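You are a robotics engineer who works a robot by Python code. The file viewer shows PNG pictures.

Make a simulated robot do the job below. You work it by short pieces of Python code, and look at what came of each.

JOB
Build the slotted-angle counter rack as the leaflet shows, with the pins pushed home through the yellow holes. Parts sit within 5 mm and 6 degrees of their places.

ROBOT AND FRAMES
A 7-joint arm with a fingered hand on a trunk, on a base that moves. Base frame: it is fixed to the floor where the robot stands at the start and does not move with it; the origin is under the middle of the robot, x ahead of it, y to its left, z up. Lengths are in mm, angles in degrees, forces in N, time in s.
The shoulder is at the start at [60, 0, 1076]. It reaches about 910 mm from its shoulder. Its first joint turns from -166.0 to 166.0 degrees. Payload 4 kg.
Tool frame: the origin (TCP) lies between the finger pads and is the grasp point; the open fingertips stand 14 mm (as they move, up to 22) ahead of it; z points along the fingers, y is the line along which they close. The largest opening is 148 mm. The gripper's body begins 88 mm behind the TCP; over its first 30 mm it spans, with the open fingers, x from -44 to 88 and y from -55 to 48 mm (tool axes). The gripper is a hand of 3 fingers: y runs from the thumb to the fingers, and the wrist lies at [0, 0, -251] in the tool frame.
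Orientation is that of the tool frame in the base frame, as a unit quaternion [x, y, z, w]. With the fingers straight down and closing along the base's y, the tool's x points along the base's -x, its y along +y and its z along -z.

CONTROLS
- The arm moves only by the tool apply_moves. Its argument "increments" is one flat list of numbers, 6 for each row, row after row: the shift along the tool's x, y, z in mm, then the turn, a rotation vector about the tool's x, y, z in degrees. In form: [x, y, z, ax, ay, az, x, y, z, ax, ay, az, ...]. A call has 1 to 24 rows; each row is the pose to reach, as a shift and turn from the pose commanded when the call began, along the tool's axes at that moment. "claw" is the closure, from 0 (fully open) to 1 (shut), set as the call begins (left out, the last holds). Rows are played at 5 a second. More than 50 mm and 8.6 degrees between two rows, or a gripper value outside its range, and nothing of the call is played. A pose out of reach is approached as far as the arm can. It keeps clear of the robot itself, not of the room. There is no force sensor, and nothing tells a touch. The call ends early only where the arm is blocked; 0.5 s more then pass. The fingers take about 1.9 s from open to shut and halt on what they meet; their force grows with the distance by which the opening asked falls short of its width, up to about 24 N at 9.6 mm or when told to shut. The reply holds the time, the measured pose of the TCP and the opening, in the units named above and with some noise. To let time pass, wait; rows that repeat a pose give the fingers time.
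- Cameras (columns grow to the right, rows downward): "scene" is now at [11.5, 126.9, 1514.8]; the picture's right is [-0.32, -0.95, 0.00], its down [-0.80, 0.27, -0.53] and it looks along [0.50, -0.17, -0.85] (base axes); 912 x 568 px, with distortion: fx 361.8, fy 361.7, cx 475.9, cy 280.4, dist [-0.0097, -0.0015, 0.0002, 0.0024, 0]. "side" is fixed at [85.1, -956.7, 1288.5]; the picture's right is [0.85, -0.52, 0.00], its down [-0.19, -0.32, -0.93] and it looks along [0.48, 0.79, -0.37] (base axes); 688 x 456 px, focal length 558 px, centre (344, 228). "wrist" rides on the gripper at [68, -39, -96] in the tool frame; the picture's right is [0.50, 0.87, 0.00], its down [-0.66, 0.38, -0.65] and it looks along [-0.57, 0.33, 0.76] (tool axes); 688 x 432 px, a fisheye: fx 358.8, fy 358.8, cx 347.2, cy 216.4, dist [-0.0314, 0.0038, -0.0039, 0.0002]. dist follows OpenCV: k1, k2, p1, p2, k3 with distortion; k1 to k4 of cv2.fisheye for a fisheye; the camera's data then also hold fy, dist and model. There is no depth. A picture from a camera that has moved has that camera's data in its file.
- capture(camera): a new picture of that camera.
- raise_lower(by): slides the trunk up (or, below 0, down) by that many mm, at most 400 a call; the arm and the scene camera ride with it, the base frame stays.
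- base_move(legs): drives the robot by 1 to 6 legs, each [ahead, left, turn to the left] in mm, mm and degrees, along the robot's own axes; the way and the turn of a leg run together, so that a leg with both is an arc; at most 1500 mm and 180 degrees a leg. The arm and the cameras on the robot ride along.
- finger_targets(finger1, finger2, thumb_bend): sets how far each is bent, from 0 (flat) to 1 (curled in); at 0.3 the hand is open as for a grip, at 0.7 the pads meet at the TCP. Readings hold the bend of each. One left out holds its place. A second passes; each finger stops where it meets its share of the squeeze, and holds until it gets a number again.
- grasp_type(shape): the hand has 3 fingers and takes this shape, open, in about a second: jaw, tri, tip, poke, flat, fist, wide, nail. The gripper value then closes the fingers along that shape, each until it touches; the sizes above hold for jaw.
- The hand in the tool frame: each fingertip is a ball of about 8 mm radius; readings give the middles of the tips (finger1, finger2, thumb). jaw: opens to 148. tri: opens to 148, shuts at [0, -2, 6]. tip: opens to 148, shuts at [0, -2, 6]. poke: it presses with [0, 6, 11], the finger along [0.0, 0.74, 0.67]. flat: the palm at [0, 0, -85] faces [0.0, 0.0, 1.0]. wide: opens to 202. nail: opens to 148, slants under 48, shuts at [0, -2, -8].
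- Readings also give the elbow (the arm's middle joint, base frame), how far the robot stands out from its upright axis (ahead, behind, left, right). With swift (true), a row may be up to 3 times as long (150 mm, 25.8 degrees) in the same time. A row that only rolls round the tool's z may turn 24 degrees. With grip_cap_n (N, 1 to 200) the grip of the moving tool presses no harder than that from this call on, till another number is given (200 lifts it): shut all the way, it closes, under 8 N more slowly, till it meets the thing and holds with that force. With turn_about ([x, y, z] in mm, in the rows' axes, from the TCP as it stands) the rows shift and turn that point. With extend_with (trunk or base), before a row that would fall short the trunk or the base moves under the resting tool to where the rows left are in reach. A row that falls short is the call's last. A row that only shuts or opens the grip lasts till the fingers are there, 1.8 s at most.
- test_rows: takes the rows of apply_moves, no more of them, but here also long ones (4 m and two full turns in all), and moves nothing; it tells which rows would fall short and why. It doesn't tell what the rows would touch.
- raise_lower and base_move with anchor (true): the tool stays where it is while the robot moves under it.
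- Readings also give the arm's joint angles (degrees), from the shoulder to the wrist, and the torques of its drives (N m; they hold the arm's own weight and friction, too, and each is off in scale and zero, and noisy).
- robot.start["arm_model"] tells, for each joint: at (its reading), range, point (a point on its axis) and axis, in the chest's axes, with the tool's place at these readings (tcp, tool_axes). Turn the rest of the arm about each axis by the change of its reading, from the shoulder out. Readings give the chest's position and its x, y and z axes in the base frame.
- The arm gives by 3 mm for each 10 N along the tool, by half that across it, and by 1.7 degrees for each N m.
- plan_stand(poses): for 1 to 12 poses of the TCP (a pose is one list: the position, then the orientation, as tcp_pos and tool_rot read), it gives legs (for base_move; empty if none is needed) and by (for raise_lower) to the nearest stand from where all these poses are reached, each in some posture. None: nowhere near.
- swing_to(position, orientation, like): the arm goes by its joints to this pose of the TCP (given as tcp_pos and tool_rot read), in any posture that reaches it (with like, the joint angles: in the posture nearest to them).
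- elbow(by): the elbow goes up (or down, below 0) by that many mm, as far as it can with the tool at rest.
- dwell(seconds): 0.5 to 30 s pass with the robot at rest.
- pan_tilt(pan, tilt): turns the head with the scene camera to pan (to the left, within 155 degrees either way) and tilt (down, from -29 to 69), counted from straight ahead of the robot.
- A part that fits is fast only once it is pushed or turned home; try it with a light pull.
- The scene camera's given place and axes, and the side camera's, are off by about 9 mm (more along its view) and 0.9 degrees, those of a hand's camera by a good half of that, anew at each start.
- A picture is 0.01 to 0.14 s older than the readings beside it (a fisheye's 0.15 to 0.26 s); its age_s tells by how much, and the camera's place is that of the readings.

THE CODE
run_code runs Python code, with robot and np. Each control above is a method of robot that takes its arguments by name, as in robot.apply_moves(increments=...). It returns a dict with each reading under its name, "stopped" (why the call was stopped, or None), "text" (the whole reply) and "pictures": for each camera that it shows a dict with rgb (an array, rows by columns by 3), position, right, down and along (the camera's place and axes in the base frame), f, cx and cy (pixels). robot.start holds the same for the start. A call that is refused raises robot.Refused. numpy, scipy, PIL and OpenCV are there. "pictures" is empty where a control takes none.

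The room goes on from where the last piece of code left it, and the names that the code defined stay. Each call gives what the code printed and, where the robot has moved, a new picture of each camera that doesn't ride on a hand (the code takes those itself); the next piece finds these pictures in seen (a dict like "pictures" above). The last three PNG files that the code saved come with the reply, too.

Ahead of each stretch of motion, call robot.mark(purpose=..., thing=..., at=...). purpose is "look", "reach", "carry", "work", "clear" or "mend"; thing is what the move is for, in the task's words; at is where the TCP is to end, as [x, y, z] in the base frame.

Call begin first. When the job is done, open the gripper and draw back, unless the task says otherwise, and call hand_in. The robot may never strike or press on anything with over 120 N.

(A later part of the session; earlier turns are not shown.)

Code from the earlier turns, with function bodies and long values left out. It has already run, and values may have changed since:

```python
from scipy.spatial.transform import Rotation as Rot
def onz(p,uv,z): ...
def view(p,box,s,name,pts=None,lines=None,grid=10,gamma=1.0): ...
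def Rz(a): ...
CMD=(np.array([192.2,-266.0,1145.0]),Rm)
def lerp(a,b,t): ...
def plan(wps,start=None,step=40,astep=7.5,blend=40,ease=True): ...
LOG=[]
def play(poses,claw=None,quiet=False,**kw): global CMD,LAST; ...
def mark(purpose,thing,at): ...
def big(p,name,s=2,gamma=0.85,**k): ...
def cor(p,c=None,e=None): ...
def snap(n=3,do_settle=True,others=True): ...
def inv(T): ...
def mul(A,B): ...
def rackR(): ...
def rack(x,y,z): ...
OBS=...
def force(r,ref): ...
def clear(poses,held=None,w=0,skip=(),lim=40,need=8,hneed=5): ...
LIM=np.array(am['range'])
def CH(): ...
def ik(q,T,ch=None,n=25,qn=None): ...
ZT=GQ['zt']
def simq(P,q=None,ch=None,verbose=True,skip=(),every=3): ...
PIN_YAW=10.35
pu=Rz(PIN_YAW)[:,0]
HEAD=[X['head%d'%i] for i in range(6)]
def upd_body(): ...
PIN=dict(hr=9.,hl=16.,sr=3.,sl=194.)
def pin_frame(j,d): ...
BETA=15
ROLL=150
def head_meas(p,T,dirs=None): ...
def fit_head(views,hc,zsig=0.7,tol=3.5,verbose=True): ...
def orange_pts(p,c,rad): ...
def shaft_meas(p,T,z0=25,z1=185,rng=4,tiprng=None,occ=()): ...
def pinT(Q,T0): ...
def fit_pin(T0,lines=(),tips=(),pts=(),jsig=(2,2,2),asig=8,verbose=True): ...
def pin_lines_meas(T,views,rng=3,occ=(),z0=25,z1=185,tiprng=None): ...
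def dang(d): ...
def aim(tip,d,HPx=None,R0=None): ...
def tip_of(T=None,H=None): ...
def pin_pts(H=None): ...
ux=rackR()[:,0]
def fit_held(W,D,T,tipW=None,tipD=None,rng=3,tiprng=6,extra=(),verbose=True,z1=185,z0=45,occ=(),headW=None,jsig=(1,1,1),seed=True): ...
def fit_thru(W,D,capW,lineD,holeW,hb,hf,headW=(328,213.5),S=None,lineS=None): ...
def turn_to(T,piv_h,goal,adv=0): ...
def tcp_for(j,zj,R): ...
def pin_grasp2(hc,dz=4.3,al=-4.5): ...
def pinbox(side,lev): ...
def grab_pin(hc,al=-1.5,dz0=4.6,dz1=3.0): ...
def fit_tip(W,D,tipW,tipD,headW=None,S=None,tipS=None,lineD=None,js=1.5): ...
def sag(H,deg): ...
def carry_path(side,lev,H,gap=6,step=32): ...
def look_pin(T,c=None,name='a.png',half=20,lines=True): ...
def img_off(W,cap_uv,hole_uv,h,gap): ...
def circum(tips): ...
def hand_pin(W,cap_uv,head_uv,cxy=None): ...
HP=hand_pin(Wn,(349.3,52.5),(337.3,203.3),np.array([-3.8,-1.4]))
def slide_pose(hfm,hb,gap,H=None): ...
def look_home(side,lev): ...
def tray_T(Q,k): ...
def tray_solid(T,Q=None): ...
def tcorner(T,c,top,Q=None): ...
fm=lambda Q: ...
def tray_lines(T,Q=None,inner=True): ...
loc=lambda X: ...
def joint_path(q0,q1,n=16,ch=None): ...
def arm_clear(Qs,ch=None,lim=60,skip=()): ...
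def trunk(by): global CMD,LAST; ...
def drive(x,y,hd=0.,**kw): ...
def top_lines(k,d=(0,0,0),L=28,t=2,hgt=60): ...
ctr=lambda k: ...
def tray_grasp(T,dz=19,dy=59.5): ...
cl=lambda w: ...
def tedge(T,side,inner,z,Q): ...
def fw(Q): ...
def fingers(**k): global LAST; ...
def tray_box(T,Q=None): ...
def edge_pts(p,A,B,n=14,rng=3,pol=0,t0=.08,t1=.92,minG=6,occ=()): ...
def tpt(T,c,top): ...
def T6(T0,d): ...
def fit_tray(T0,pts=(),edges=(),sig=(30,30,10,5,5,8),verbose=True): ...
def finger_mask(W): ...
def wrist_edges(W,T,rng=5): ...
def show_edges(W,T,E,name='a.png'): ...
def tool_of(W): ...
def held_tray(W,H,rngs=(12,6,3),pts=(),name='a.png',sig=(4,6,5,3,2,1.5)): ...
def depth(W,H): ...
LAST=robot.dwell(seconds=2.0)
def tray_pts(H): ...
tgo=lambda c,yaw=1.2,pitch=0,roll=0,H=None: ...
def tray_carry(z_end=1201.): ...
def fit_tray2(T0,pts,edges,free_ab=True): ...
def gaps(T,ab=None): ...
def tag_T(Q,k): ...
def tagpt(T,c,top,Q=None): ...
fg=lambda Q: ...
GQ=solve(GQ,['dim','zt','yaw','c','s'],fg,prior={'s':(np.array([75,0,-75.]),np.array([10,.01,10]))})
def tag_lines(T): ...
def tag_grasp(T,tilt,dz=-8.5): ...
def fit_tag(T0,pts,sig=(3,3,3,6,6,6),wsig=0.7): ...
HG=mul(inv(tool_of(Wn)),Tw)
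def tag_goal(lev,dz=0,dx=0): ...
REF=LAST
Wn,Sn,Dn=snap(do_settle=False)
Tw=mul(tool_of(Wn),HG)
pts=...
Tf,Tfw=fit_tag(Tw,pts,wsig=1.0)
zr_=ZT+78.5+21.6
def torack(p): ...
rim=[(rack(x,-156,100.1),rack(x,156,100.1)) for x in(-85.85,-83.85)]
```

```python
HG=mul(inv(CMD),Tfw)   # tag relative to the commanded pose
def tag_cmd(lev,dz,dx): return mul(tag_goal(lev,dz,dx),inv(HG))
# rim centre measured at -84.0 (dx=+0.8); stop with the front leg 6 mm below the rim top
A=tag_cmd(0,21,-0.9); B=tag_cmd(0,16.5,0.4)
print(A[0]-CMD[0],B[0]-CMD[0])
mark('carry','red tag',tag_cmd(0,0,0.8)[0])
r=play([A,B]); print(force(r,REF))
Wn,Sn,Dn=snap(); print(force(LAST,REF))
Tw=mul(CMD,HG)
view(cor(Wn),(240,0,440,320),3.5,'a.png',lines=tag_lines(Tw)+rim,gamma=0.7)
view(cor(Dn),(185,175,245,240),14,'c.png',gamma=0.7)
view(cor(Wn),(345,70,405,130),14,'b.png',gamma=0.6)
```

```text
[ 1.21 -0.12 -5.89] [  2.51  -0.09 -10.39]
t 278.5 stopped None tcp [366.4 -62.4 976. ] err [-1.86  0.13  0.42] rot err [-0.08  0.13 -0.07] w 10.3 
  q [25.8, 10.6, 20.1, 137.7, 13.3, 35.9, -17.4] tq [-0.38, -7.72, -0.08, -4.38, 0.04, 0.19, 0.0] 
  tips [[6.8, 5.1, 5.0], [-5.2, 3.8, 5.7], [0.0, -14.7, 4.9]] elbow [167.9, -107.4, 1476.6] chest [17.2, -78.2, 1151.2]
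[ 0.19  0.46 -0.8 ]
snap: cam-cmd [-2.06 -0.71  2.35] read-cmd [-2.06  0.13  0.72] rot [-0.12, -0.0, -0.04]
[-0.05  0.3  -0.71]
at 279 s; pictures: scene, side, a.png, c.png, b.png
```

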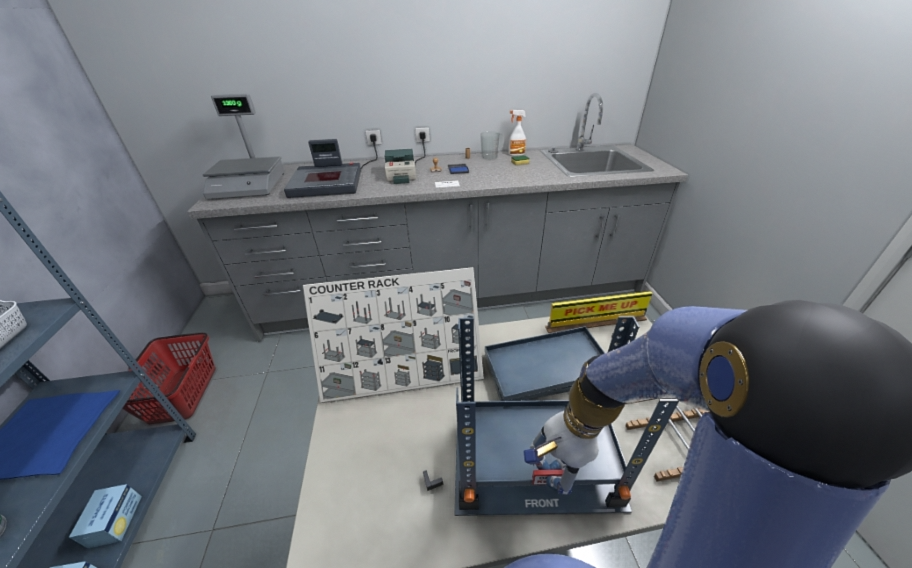

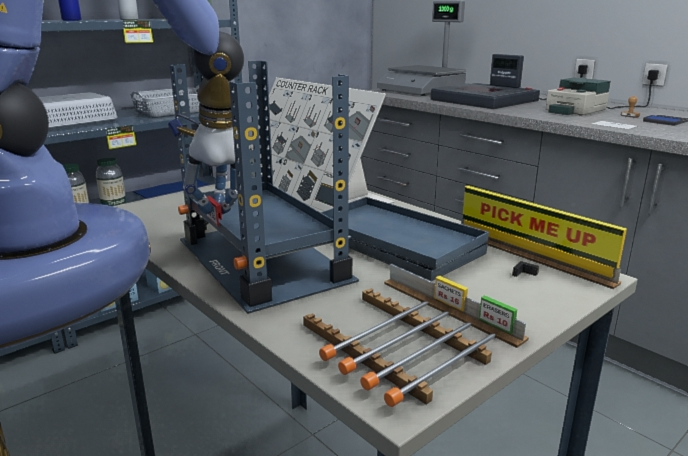

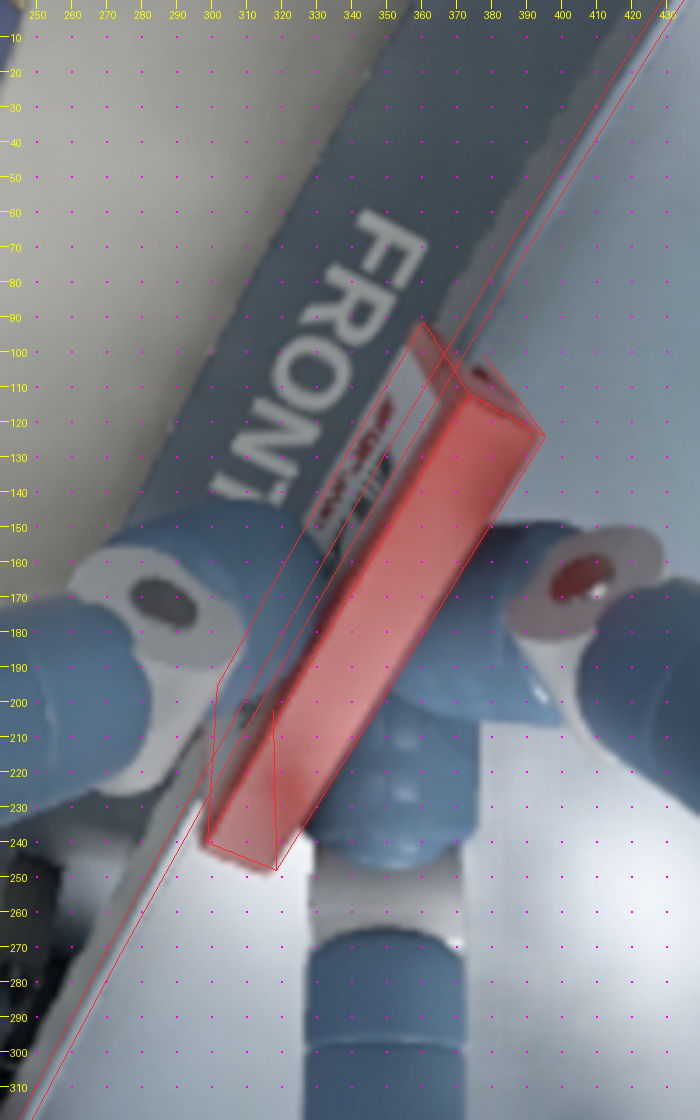

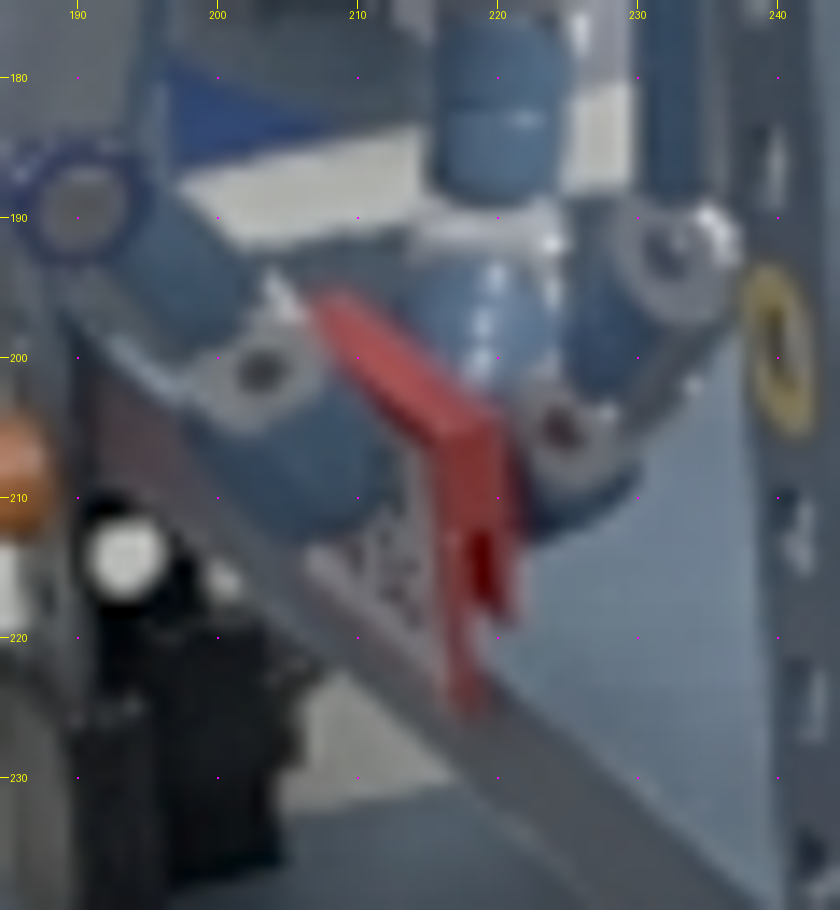

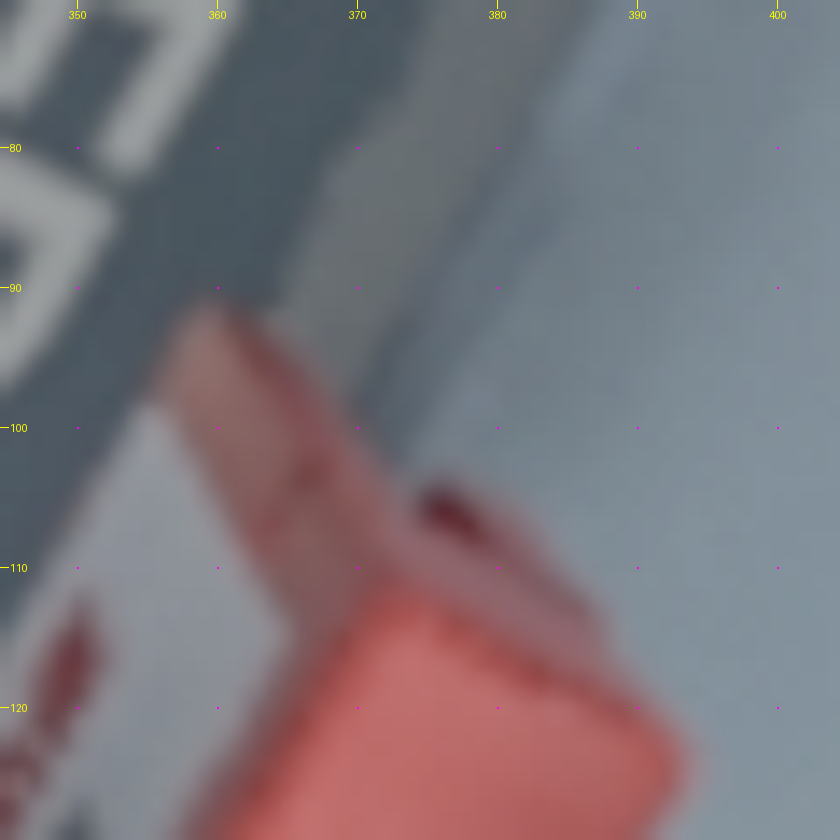

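```python
mark('work','red tag',tag_cmd(0,0,1.3)[0]); REF=LAST
for dz in (14,10,5,1):
    r=play([tag_cmd(0,dz,1.3)],quiet=True); F=force(r,REF); print(dz,np.array(r['tcp_pos'])-CMD[0],F,r['clock'])
    if F[2]>5: break
Wn,Sn,Dn=snap(do_settle=False)
Tw=mul(CMD,HG)
view(cor(Wn),(240,0,440,320),3.5,'a.png',lines=tag_lines(Tw)+rim,gamma=0.7)
view(cor(Dn),(185,185,245,250),14,'c.png',gamma=0.7)
```

```text
14 [-1.06  0.81 -0.08] [-0.26 -0.37  2.49] 279.7
10 [-0.56 -0.19  0.22] [-0.19 -0.47  1.85] 280.4
5 [-0.76  1.11  1.42] [-0.08  0.08 -1.15] 280.8
1 [-1.36  1.31  1.12] [-0.09 -0.19 -0.27] 281.3
snap: cam-cmd [-1.   -1.09  1.76] read-cmd [-1.36  1.31  1.12] rot [-0.15, 0.17, -0.04]
at 281 s; pictures: scene, side, a.png, c.png
```

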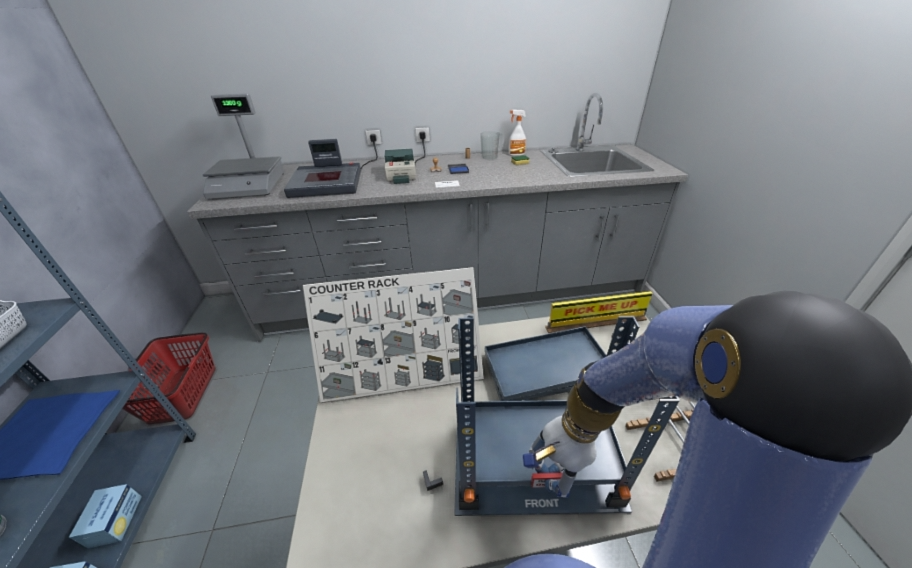

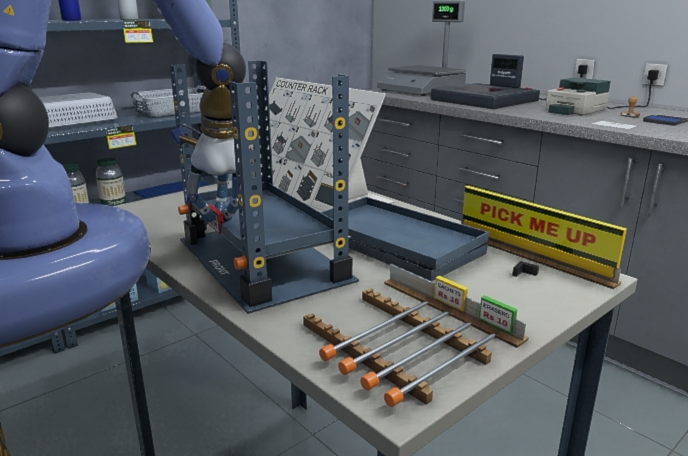

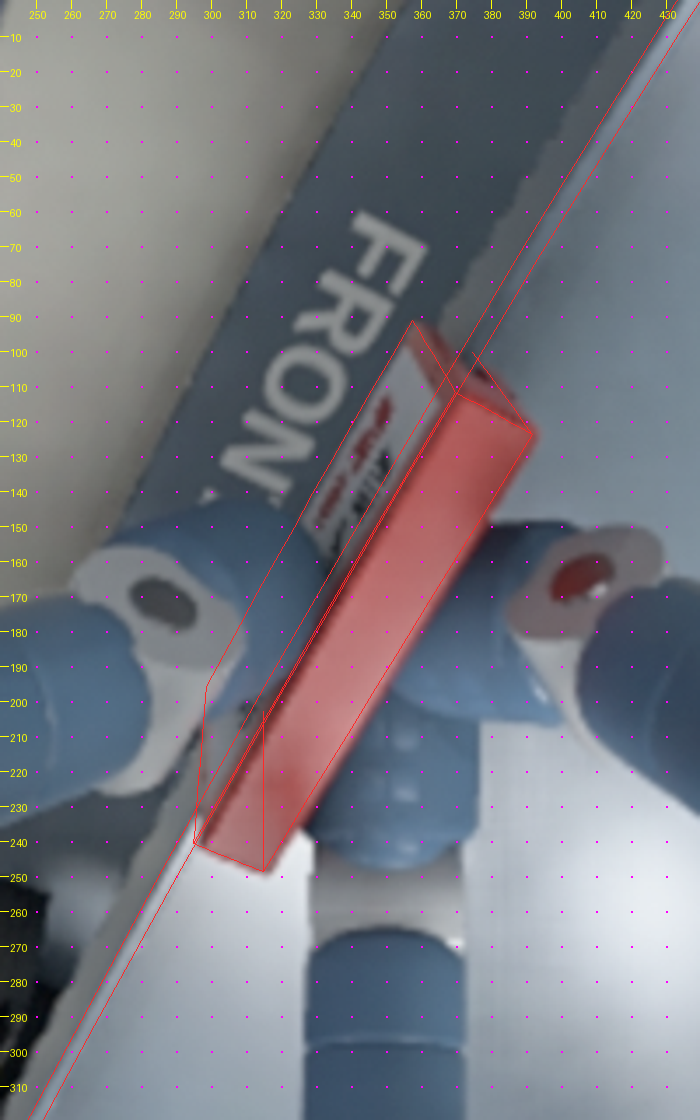

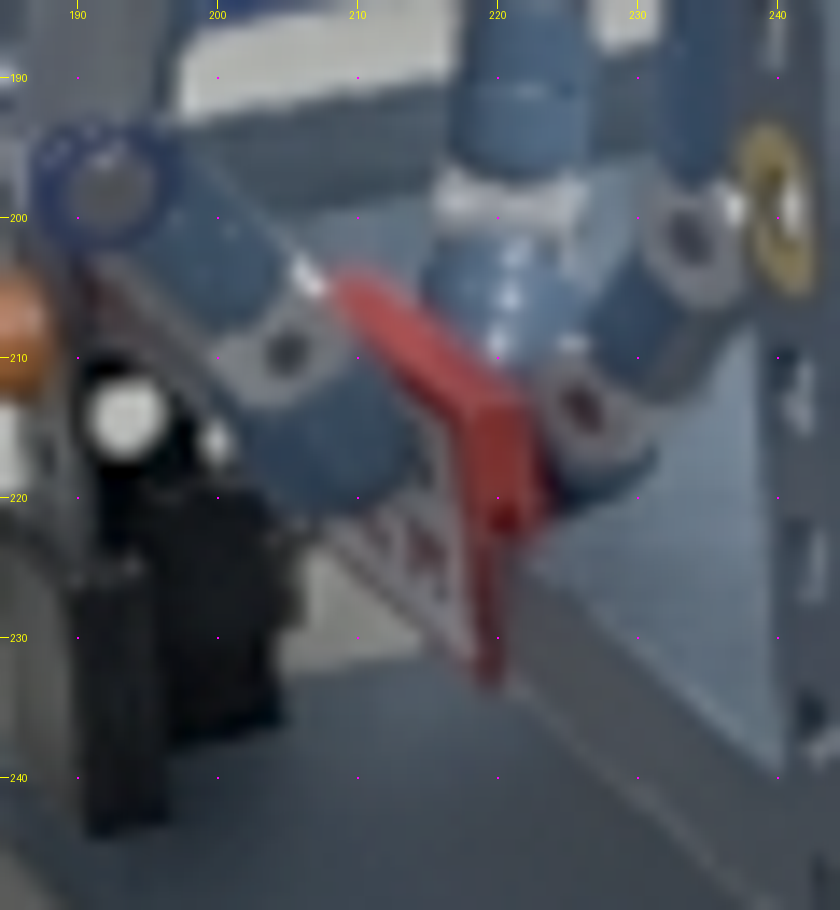

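```python
REF=LAST
for dz in (-1,-2.5,-4,-5.5):
    r=play([tag_cmd(0,dz,1.2)],quiet=True); F=force(r,REF); print(dz,np.array(r['tcp_pos'])-CMD[0],F,r['clock'])
    if F[2]>7: break
Wn,Sn,Dn=snap(do_settle=False)
Tw=mul(CMD,HG)
view(cor(Wn),(240,0,440,320),3.5,'a.png',lines=tag_lines(Tw)+rim,gamma=0.7)
view(cor(Dn),(185,185,245,250),14,'c.png',gamma=0.7)
```

```text
-1 [-0.36  1.51  0.82] [-0.9   0.46 -0.95] 281.8
-2.5 [-1.76  0.91  2.12] [-0.5   0.01  4.75] 282.3
-4 [-1.76  0.81  3.32] [0.29 0.61 4.87] 282.7
-5.5 [-1.16  1.01  2.42] [0.17 0.9  8.22] 283.0
snap: cam-cmd [-1.52  0.83  4.16] read-cmd [-1.16  1.01  2.42] rot [-0.04, 0.04, -0.01]
at 283 s; pictures: scene, side, a.png, c.png
```

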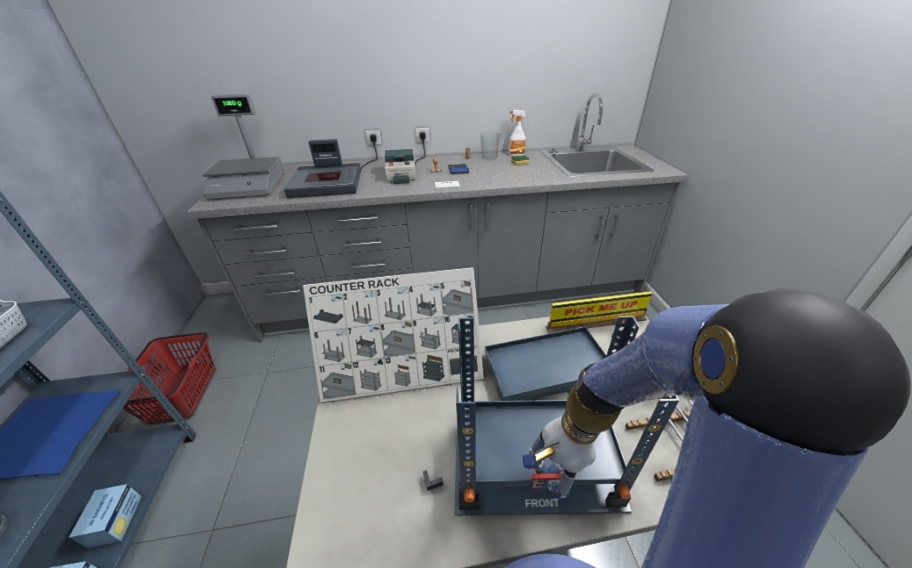

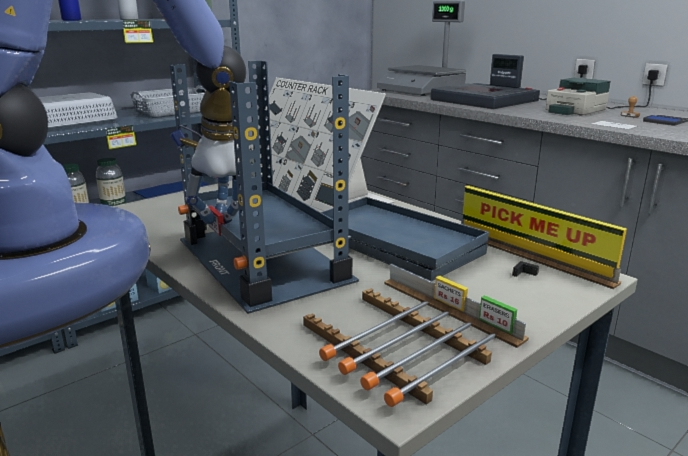

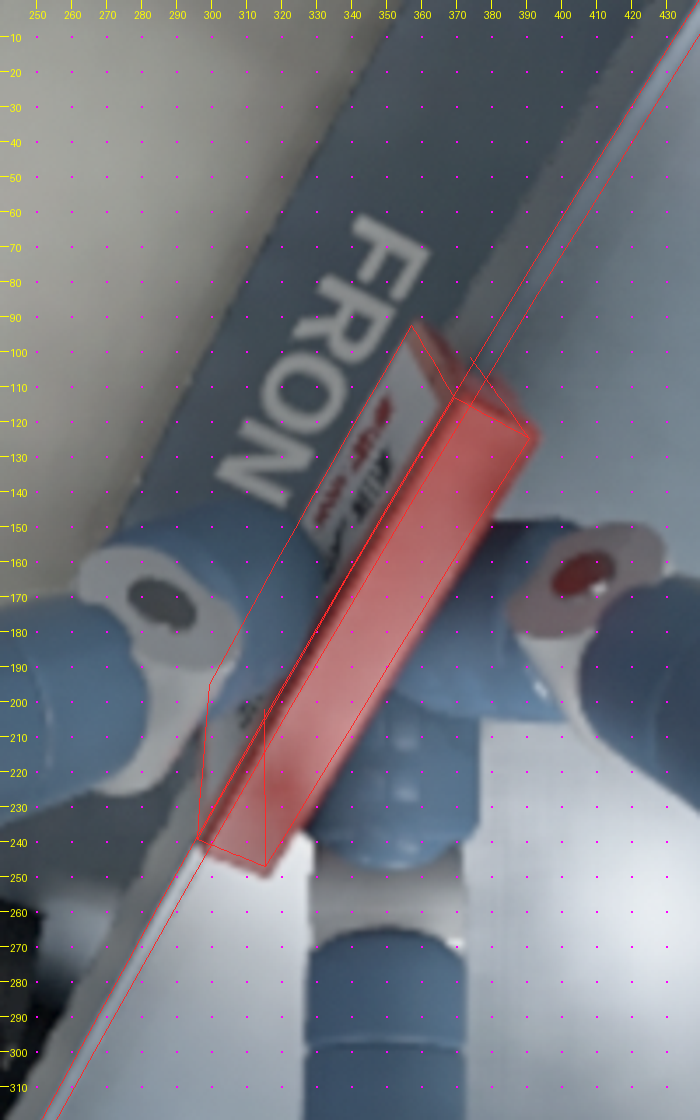

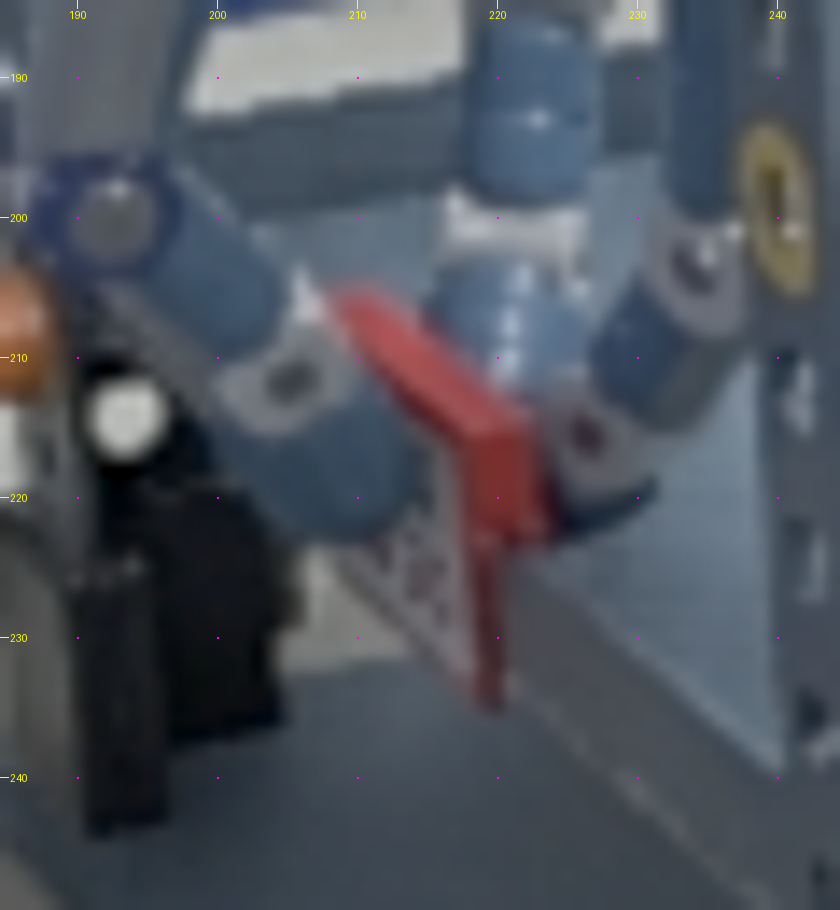

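```python
Dh,Wh=Dn,Wn
r=play([tag_cmd(0,2.5,1.2)],quiet=True); print(np.array(r['tcp_pos'])-CMD[0],force(r,REF),r['clock'])
Wn,Sn,Dn=snap(); print(force(LAST,REF))
view(cor(Dn),(185,185,265,270),10,'c.png',gamma=0.7);view(cor(Dh),(185,185,265,270),10,'b.png',gamma=0.7)
```

```text
[ 0.34 -0.79  0.82] [-0.14  0.14  1.54] 283.5
snap: cam-cmd [-0.12 -1.22  2.47] read-cmd [ 0.44 -0.79  0.82] rot [-0.13, -0.02, -0.14]
[-0.33  0.08  0.75]
at 284 s; pictures: scene, side, c.png, b.png
```

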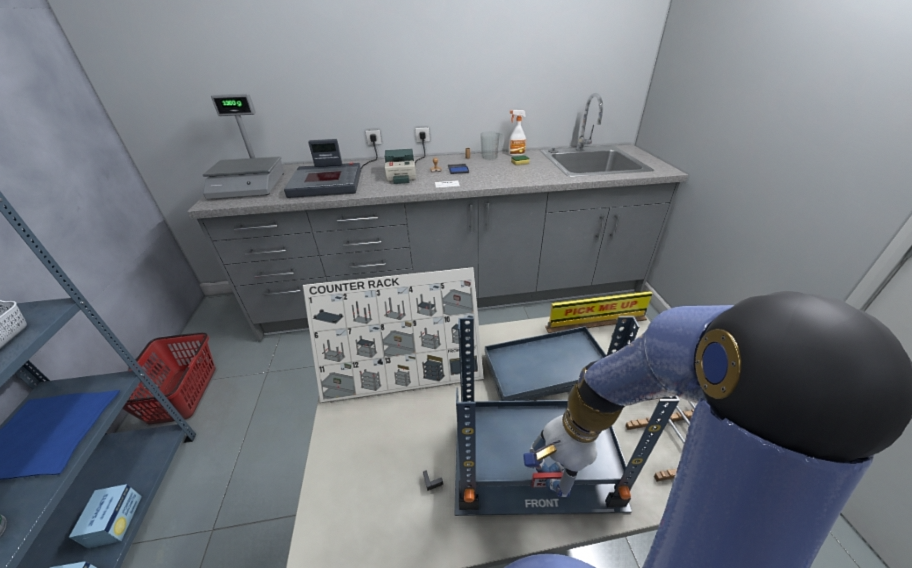

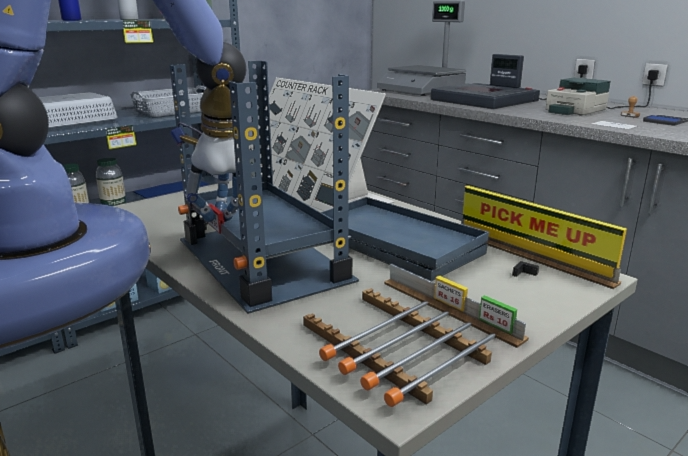

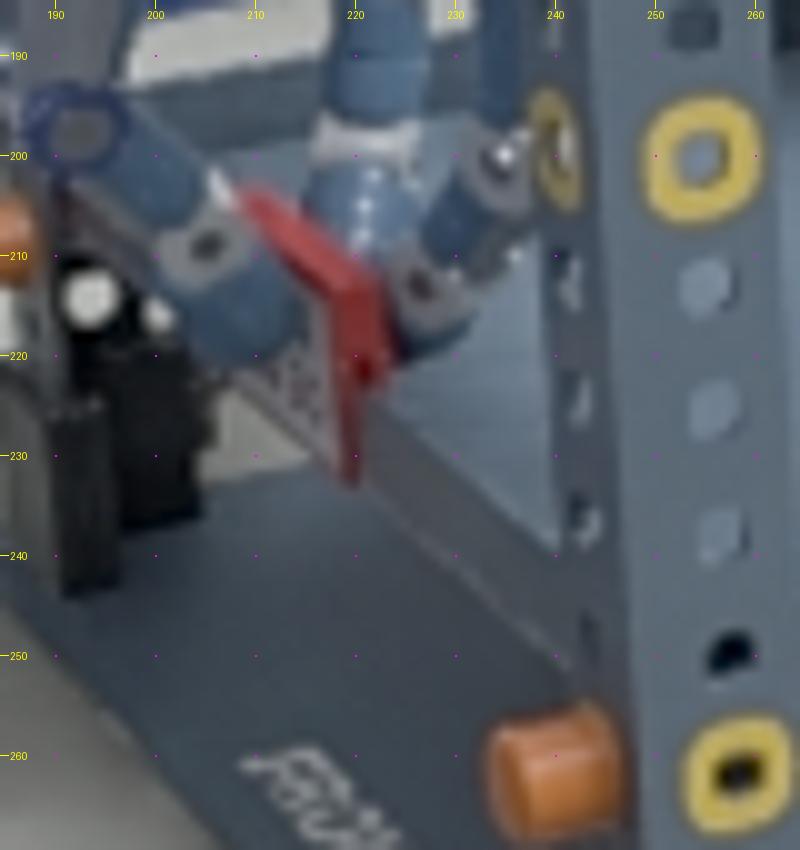

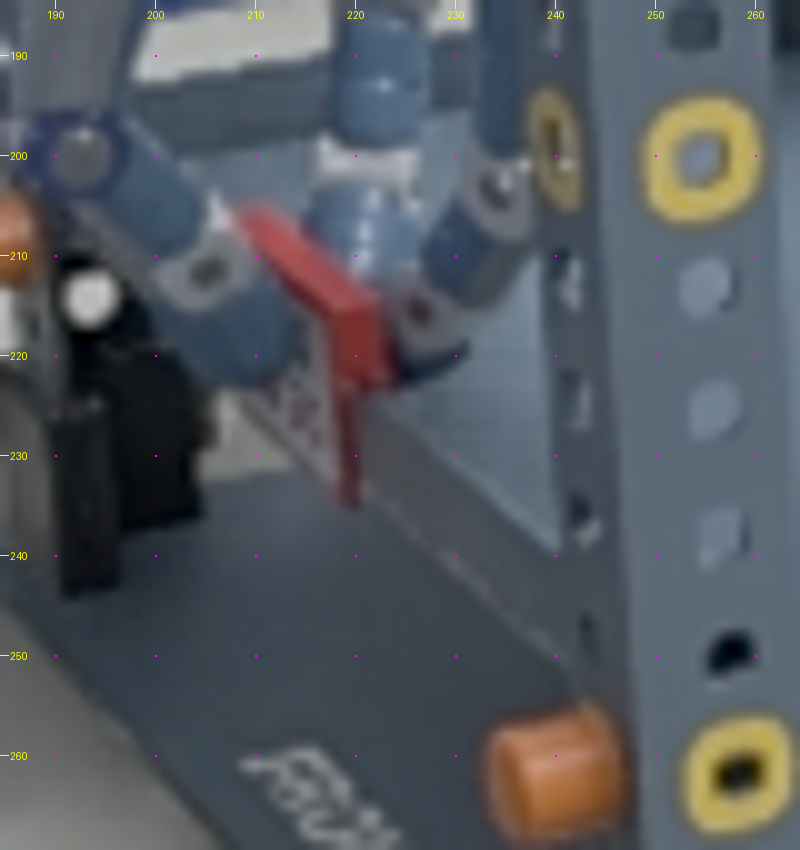

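```python
r=play([tag_cmd(0,-2,1.2),tag_cmd(0,-5.5,1.2)],quiet=True); print(np.array(r['tcp_pos'])-CMD[0],force(r,REF),r['clock'])
```

```text
[ 0.24 -0.09  4.42] [-0.46  0.63  9.9 ] 284.7
at 285 s; pictures: scene, side
```

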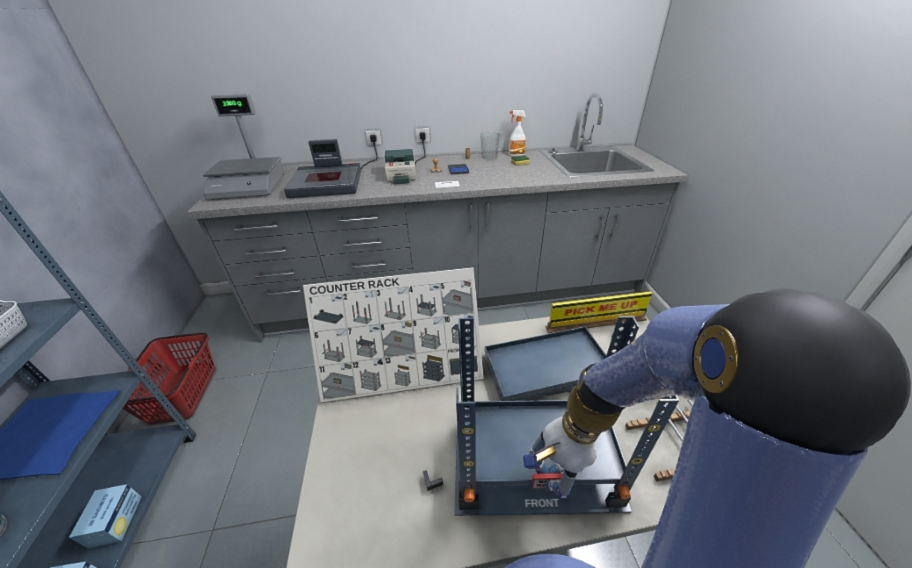

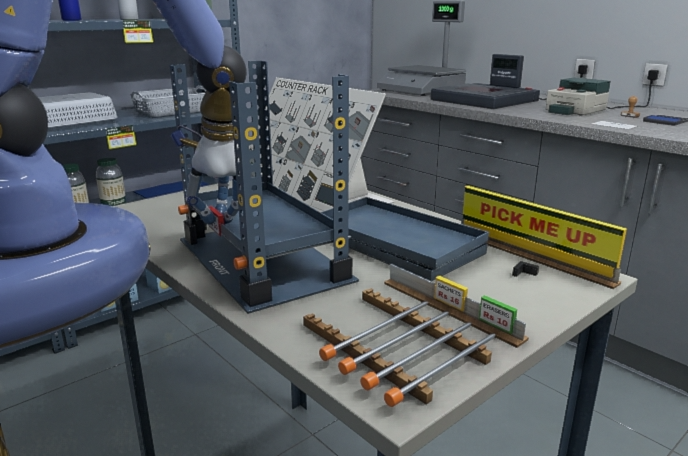

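```python
for i,(c,r) in enumerate(LOG):
    if i>55 and (i%2==0): print(i,r['clock'],np.round(c[0]),np.round(r['joint angles']).astype(int),np.round(r['robot x, y, heading']),round(r.get('opening',r.get('width',0)) or 0))
print(BETA,ROLL,PIN_YAW,PIN,HEAD)
```

```text
56 92.6 [378. 408. 875.] [-32  42  42 114 -92  52  35] [-1.  2. -0.] 0
58 96.2 [374. 408. 935.] [-30  34  46 114 -81  53  26] [-1.  2. -0.] 0
60 104.0 [ 358. -193. 1081.] [  28   -1   33  137  -69   70 -135] [-1.  2. -0.] 0
62 105.5 [ 357. -194. 1072.] [  28    0   33  138  -70   70 -133] [-1.  2. -0.] 0
64 107.2 [ 357. -196. 1072.] [  28    1   32  138  -70   69 -133] [-1.  2. -0.] 0
66 108.5 [ 357. -196. 1063.] [  28    2   33  139  -71   69 -131] [-1.  2. -0.] 0
68 111.1 [ 357. -196. 1035.] [  26    7   32  140  -75   70 -124] [-1.  2. -0.] 0
70 113.9 [ 290. -150. 1085.] [  -8  -24  -14  135  -35   65 -173] [-1.  2. -0.] 0
72 127.2 [ 226. -359.  925.] [ 15  48  -2 115 -30 -64  71] [-464. -282.   -0.] 0
74 131.0 [ 369. -333.  876.] [ 11  66   1  78 -31 -42  77] [-464. -282.   -0.] 0
76 134.4 [ 369. -333.  911.] [ 10  61   1  81 -32 -40  79] [-464. -282.   -0.] 0
78 140.4 [ 146. -206.  935.] [ -6  47   8 133  10 -87  55] [-464. -282.   -0.] 0
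80 144.8 [ 155. -205.  935.] [ -6  49   7 131  10 -89  55] [-464. -282.   -0.] 0
82 146.2 [ 168. -205.  935.] [ -6  49   7 129  10 -86  55] [-464. -282.   -0.] 0
84 151.8 [ 328. -202.  933.] [ -5  61   5  93   6 -65  54] [-464. -282.   -0.] 0
86 154.4 [ 339. -202.  933.] [ -5  62   5  91   6 -64  53] [-464. -282.   -0.] 0
88 155.8 [ 346. -202.  933.] [ -5  63   5  89   6 -63  53] [-464. -282.   -0.] 0
90 159.7 [ 337. -203.  925.] [ -5  63   5  90   5 -64  54] [-464. -282.   -0.] 0
92 161.5 [ 341. -203.  925.] [ -5  64   5  90   5 -64  54] [-464. -282.   -0.] 0
94 162.9 [ 337. -203.  925.] [ -5  63   5  90   5 -64  54] [-464. -282.   -0.] 0
96 164.2 [ 342. -203.  925.] [ -5  64   5  90   5 -64  54] [-464. -282.   -0.] 0
98 169.9 [ 376. -373.  876.] [ 13  68  -1  74 -37 -42  84] [-464. -282.   -0.] 0
100 172.1 [ 370. -374.  912.] [ 14  62  -1  78 -38 -41  85] [-464. -282.   -0.] 0
102 179.7 [144.  81. 930.] [-31  62  25  99  39 -87  30] [-464. -282.   -0.] 0
104 181.5 [150.  83. 929.] [-31  62  25  98  39 -86  29] [-464. -282.   -0.] 0
106 182.8 [163.  84. 929.] [-30  63  25  96  38 -84  28] [-464. -282.   -0.] 0
108 187.4 [320.  86. 929.] [-27  76  20  60  34 -60  19] [-464. -282.   -0.] 0
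110 188.8 [330.  86. 929.] [-27  77  20  56  34 -58  18] [-464. -282.   -0.] 0
112 190.2 [338.  86. 929.] [-28  78  20  54  34 -56  17] [-464. -282.   -0.] 0
114 192.1 [341.  86. 929.] [-28  79  20  52  34 -55  17] [-464. -282.   -0.] 0
116 198.3 [ -28. -222. 1187.] [-10   3  -2  88   0  88  98] [-464. -282.   -0.] 0
118 205.2 [ -28. -222. 1262.] [-9  3  0 88  0 89 98] [ 19. -76.   0.] 0
120 211.3 [696. -65. 920.] [-2 61 -2 55  2 64 79] [ 19. -76.   0.] 0
122 212.7 [696. -65. 912.] [-2 62 -2 55  2 63 79] [ 19. -76.   0.] 0
124 215.0 [696. -65. 909.] [-2 62 -2 55  2 63 79] [ 19. -76.   0.] 0
126 220.4 [696. -65. 921.] [-2 61 -2 56  2 64 79] [ 19. -76.   0.] 0
128 223.2 [678. -51. 913.] [-3 58 -2 63  2 59 78] [ 19. -76.   0.] 0
130 224.8 [678. -51. 907.] [-3 58 -2 63  2 59 78] [ 19. -76.   0.] 0
132 232.1 [680. -68. 955.] [-2 55 -2 61  3 64 78] [ 19. -76.   0.] 0
134 246.6 [ 447.   -7. 1215.] [-17   3  -3  97  -4  81 104] [ 19. -76.   0.] 0
136 248.0 [ 447.   -7. 1207.] [-17   3  -3  98  -4  79 104] [ 19. -76.   0.] 0
138 249.5 [ 447.   -7. 1193.] [-16   3  -3 100  -4  77 104] [ 19. -76.   0.] 0
140 259.6 [447.  -7. 947.] [-17  24  -4 123  -5  35 107] [ 19. -76.   0.] 0
142 264.1 [446.  -7. 950.] [-11  23   0 123   0  34  99] [ 19. -76.   0.] 0
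144 270.0 [ 612. -297.  894.] [ 34  61  15  63  -6  63 -33] [ 19. -76.   0.] 0
146 272.0 [ 612. -297.  900.] [ 34  60  15  63  -6  63 -33] [ 19. -76.   0.] 0
148 277.3 [366. -62. 986.] [ 27  10  20 137  15  39 -19] [ 19. -76.   0.] 0
150 279.7 [369. -63. 973.] [ 26  11  20 138  13  36 -17] [ 19. -76.   0.] 0
152 280.8 [369. -63. 964.] [ 25  13  20 138  13  34 -17] [ 19. -76.   0.] 0
154 281.8 [369. -63. 958.] [ 25  14  20 138  13  32 -17] [ 19. -76.   0.] 0
156 282.7 [369. -63. 955.] [ 25  14  20 138  13  32 -17] [ 19. -76.   0.] 0
158 283.5 [369. -63. 962.] [ 25  13  20 138  13  33 -17] [ 19. -76.   0.] 0
15 150 10.35 {'hr': 8.9, 'hl': 15.5, 'sr': 3.4, 'sl': 194.5} [array([ 373.53, -332.53,  869.55]), array([ 382.89, -371.99,  869.6 ]), array([ 387.81, -410.01,  869.36]), array([ 395.02, -450.39,  870.19]), array([ 402.58, -490.87,  869.78]), array([ 410.44, -529.59,  869.19])]
at 285 s; pictures: none, as the robot has not moved
```

```python
print(LIM.tolist())
HP0=HP
def pin_keys(i,side,lev):
    g=pin_grasp2(HEAD[i],3.0,-1.5); H=mul(inv(g),pin_frame(HEAD[i]+pu*PIN['hl']/2,pu))
    hf=rack(-90,144.1*side,76+100*lev); R0=g[1]
    Tt=mul(g,H); d=Tt[1][:,2]; ax=np.cross([0,0,1.],d); ax/=np.linalg.norm(ax); d2=Rot.from_rotvec(ax*np.radians(12.5)).apply(d); c=Tt[0]-d*8; Hs=mul(inv(g),pin_frame(c+d2*8,d2))
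    return [g,aim([322,-262,hf[2]],Rz(3)@[1,0,0],Hs,R0),aim(hf-ux*36,ux,Hs,R0),aim(hf+ux*196,ux,Hs,R0)]
for bx,by in [(-464,-282),(-480,-282),(-470,-300),(-490,-260),(-470,-330)]:
    ch=(np.array([bx,by,1150.]),np.eye(3)); print(bx,by)
    for i,side in((2,-1),(3,1)):
        q=np.array([15,63,-1,84,-36,-46,80.]); K=pin_keys(i,side,1); out=[]
        for a,b in zip([K[0]]+K,K):
            for t in np.linspace(0,1,6)[1:]: q,e=ik(q,lerp(a,b,t),ch)
            out.append((np.round(q).astype(int).tolist(),round(e,1)))
        print('  ',out)
```

```text
[[-164.0, 164.0], [-84.0, 118.0], [-147.0, 147.0], [2.0, 147.0], [-164.0, 164.0], [-115.0, 115.0], [-172.0, 172.0]]
-464 -282
   [([17, 81, -1, 59, -42, -42, 87], np.float64(0.0)), ([10, 45, 10, 141, -6, -93, 53], np.float64(0.0)), ([3, 46, 18, 140, 9, -94, 48], np.float64(0.0)), ([7, 60, 21, 91, 4, -58, 39], np.float64(0.0))]
   [([20, 85, -1, 50, -51, -40, 96], np.float64(0.0)), ([13, 45, 12, 141, -7, -92, 51], np.float64(0.0)), ([-23, 62, 39, 106, 36, -95, 23], np.float64(0.0)), ([-15, 85, 54, 54, 16, -62, -3], np.float64(0.0))]
-480 -282
   [([17, 84, 0, 52, -45, -39, 91], np.float64(0.0)), ([9, 45, 9, 138, -6, -90, 54], np.float64(0.0)), ([2, 46, 16, 137, 8, -91, 49], np.float64(0.0)), ([4, 61, 18, 86, 5, -55, 42], np.float64(0.0))]
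   [([20, 89, -2, 41, -55, -37, 101], np.float64(0.0)), ([13, 45, 12, 138, -7, -90, 51], np.float64(0.0)), ([-24, 61, 37, 104, 36, -92, 23], np.float64(0.0)), ([-19, 84, 46, 47, 22, -56, -1], np.float64(0.0))]
-470 -300
   [([15, 82, 0, 59, -40, -41, 86], np.float64(0.0)), ([7, 45, 10, 140, -3, -92, 53], np.float64(0.0)), ([-1, 46, 17, 138, 12, -93, 48], np.float64(0.0)), ([4, 61, 21, 88, 7, -57, 38], np.float64(0.0))]
   [([19, 85, -1, 50, -49, -39, 94], np.float64(0.0)), ([9, 45, 12, 140, -3, -92, 51], np.float64(0.0)), ([-26, 62, 38, 102, 38, -93, 22], np.float64(0.0)), ([-20, 85, 49, 46, 21, -58, -3], np.float64(0.0))]
-490 -260
   [([18, 88, -1, 43, -52, -37, 98], np.float64(0.0)), ([14, 45, 9, 136, -10, -88, 54], np.float64(0.0)), ([7, 46, 16, 136, 4, -89, 48], np.float64(0.0)), ([5, 62, 16, 84, 3, -53, 44], np.float64(0.0))]
   [([21, 96, -4, 25, -65, -35, 116], np.float64(0.0)), ([17, 46, 12, 136, -11, -87, 51], np.float64(0.0)), ([-20, 61, 37, 106, 34, -92, 24], np.float64(0.0)), ([-16, 83, 45, 50, 21, -55, 1], np.float64(0.0))]
-470 -330
   [([13, 80, 0, 62, -35, -41, 82], np.float64(0.0)), ([1, 45, 10, 140, 4, -92, 53], np.float64(0.0)), ([-6, 47, 18, 136, 17, -92, 48], np.float64(0.0)), ([2, 62, 22, 87, 10, -58, 35], np.float64(0.0))]
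   [([16, 83, 0, 54, -43, -40, 89], np.float64(0.0)), ([3, 45, 13, 140, 3, -92, 51], np.float64(0.0)), ([-30, 64, 37, 96, 40, -91, 20], np.float64(0.0)), ([-28, 89, 45, 32, 27, -52, -6], np.float64(0.0))]
at 285 s; pictures: none, as the robot has not moved
```

```python
p0,R0=tag_cmd(0,-2.5,1.2); OBS['tag0']=(tag_goal(0,-18.5,0.8)[0],rackR(),np.array([4.2,27.6,18.5]))
P=plan([(p0+[0,0,45],R0,12),(p0+[-50,0,62],R0)],start=(p0,R0),step=30)
clear(P[2:],w=30)
# the base leg, with the arm at rest
d=np.array([-468-19.3,-288+76,0]); Pb=[(P[-1][0]+d*t,R0) for t in np.linspace(0,0.5,15)]
clear(Pb,w=30,skip=('trunk','column'))
Qs=simq(P,verbose=False)
for t in np.linspace(0,0.4,9):
    c,R=CH(); arm_clear([Qs[-1]],ch=(c+d*t,R))
```

```text
3 rows; clearances {('tag0', 'hand'): (27, 0.0, 10)}
15 rows; clearances {}
forearm clearance {'postFR': (40, 0)} max q4 144
arm clearance {}
arm clearance {}
arm clearance {}
arm clearance {}
arm clearance {}
arm clearance {}
arm clearance {}
arm clearance {}
arm clearance {}
at 285 s; pictures: none, as the robot has not moved
```

```python
P=plan([(p0+[0,0,40],R0,10),(p0+[-18,0,58],R0)],start=(p0,R0),step=30)
mark('clear','red tag',P[-1][0])
r=play([(p0,R0)],claw=cl(30),quiet=True); print(r['text'][:200])
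r=play(P)
Wn,Sn,Dn=snap(do_settle=False)
view(cor(Dn),(175,160,265,260),10,'c.png',gamma=0.7,lines=tag_lines(tag_goal(0,0,0.8)))
view(cor(Sn),(500,440,600,520),10,'b.png',gamma=0.7,lines=tag_lines(tag_goal(0,0,0.8)))
big(cor(Wn),'a.png',1.6,lines=tag_lines(tag_goal(0,0,0.8)))
```

```text
clock: 285.4
tcp_pos: [369.2, -61.5, 958.4]
tool_rot: [0.699, 0.708, 0.061, -0.081]
gripper_width: 14.0
shape: wide
bend: [0.69, 0.7, 0.64]
fingertips: [[9.0, 6.0, 4.3], [-5.9, 6.5, 6.4], [0.3, -16.8,
t 286.6 stopped None tcp [ 350.3  -61.6 1014.5] err [-0.76  0.91 -0.08] rot err [ 0.08 -0.19 -0.1 ] w 29.6 
  q [26.7, 1.9, 19.6, 138.5, 15.5, 43.7, -19.1] tq [-0.65, -5.16, -0.29, -5.31, 0.01, 0.23, 0.03] 
  tips [[18.0, 10.8, 6.1], [-20.4, 11.8, 4.6], [-0.2, -22.7, 6.2]] elbow [125.9, -87.6, 1488.5] chest [17.0, -78.2, 1151.2]
snap: cam-cmd [-0.16  1.11  0.63] read-cmd [-0.76  0.91 -0.08] rot [-0.05, -0.05, -0.02]
at 287 s; pictures: scene, side, c.png, b.png, a.png
```

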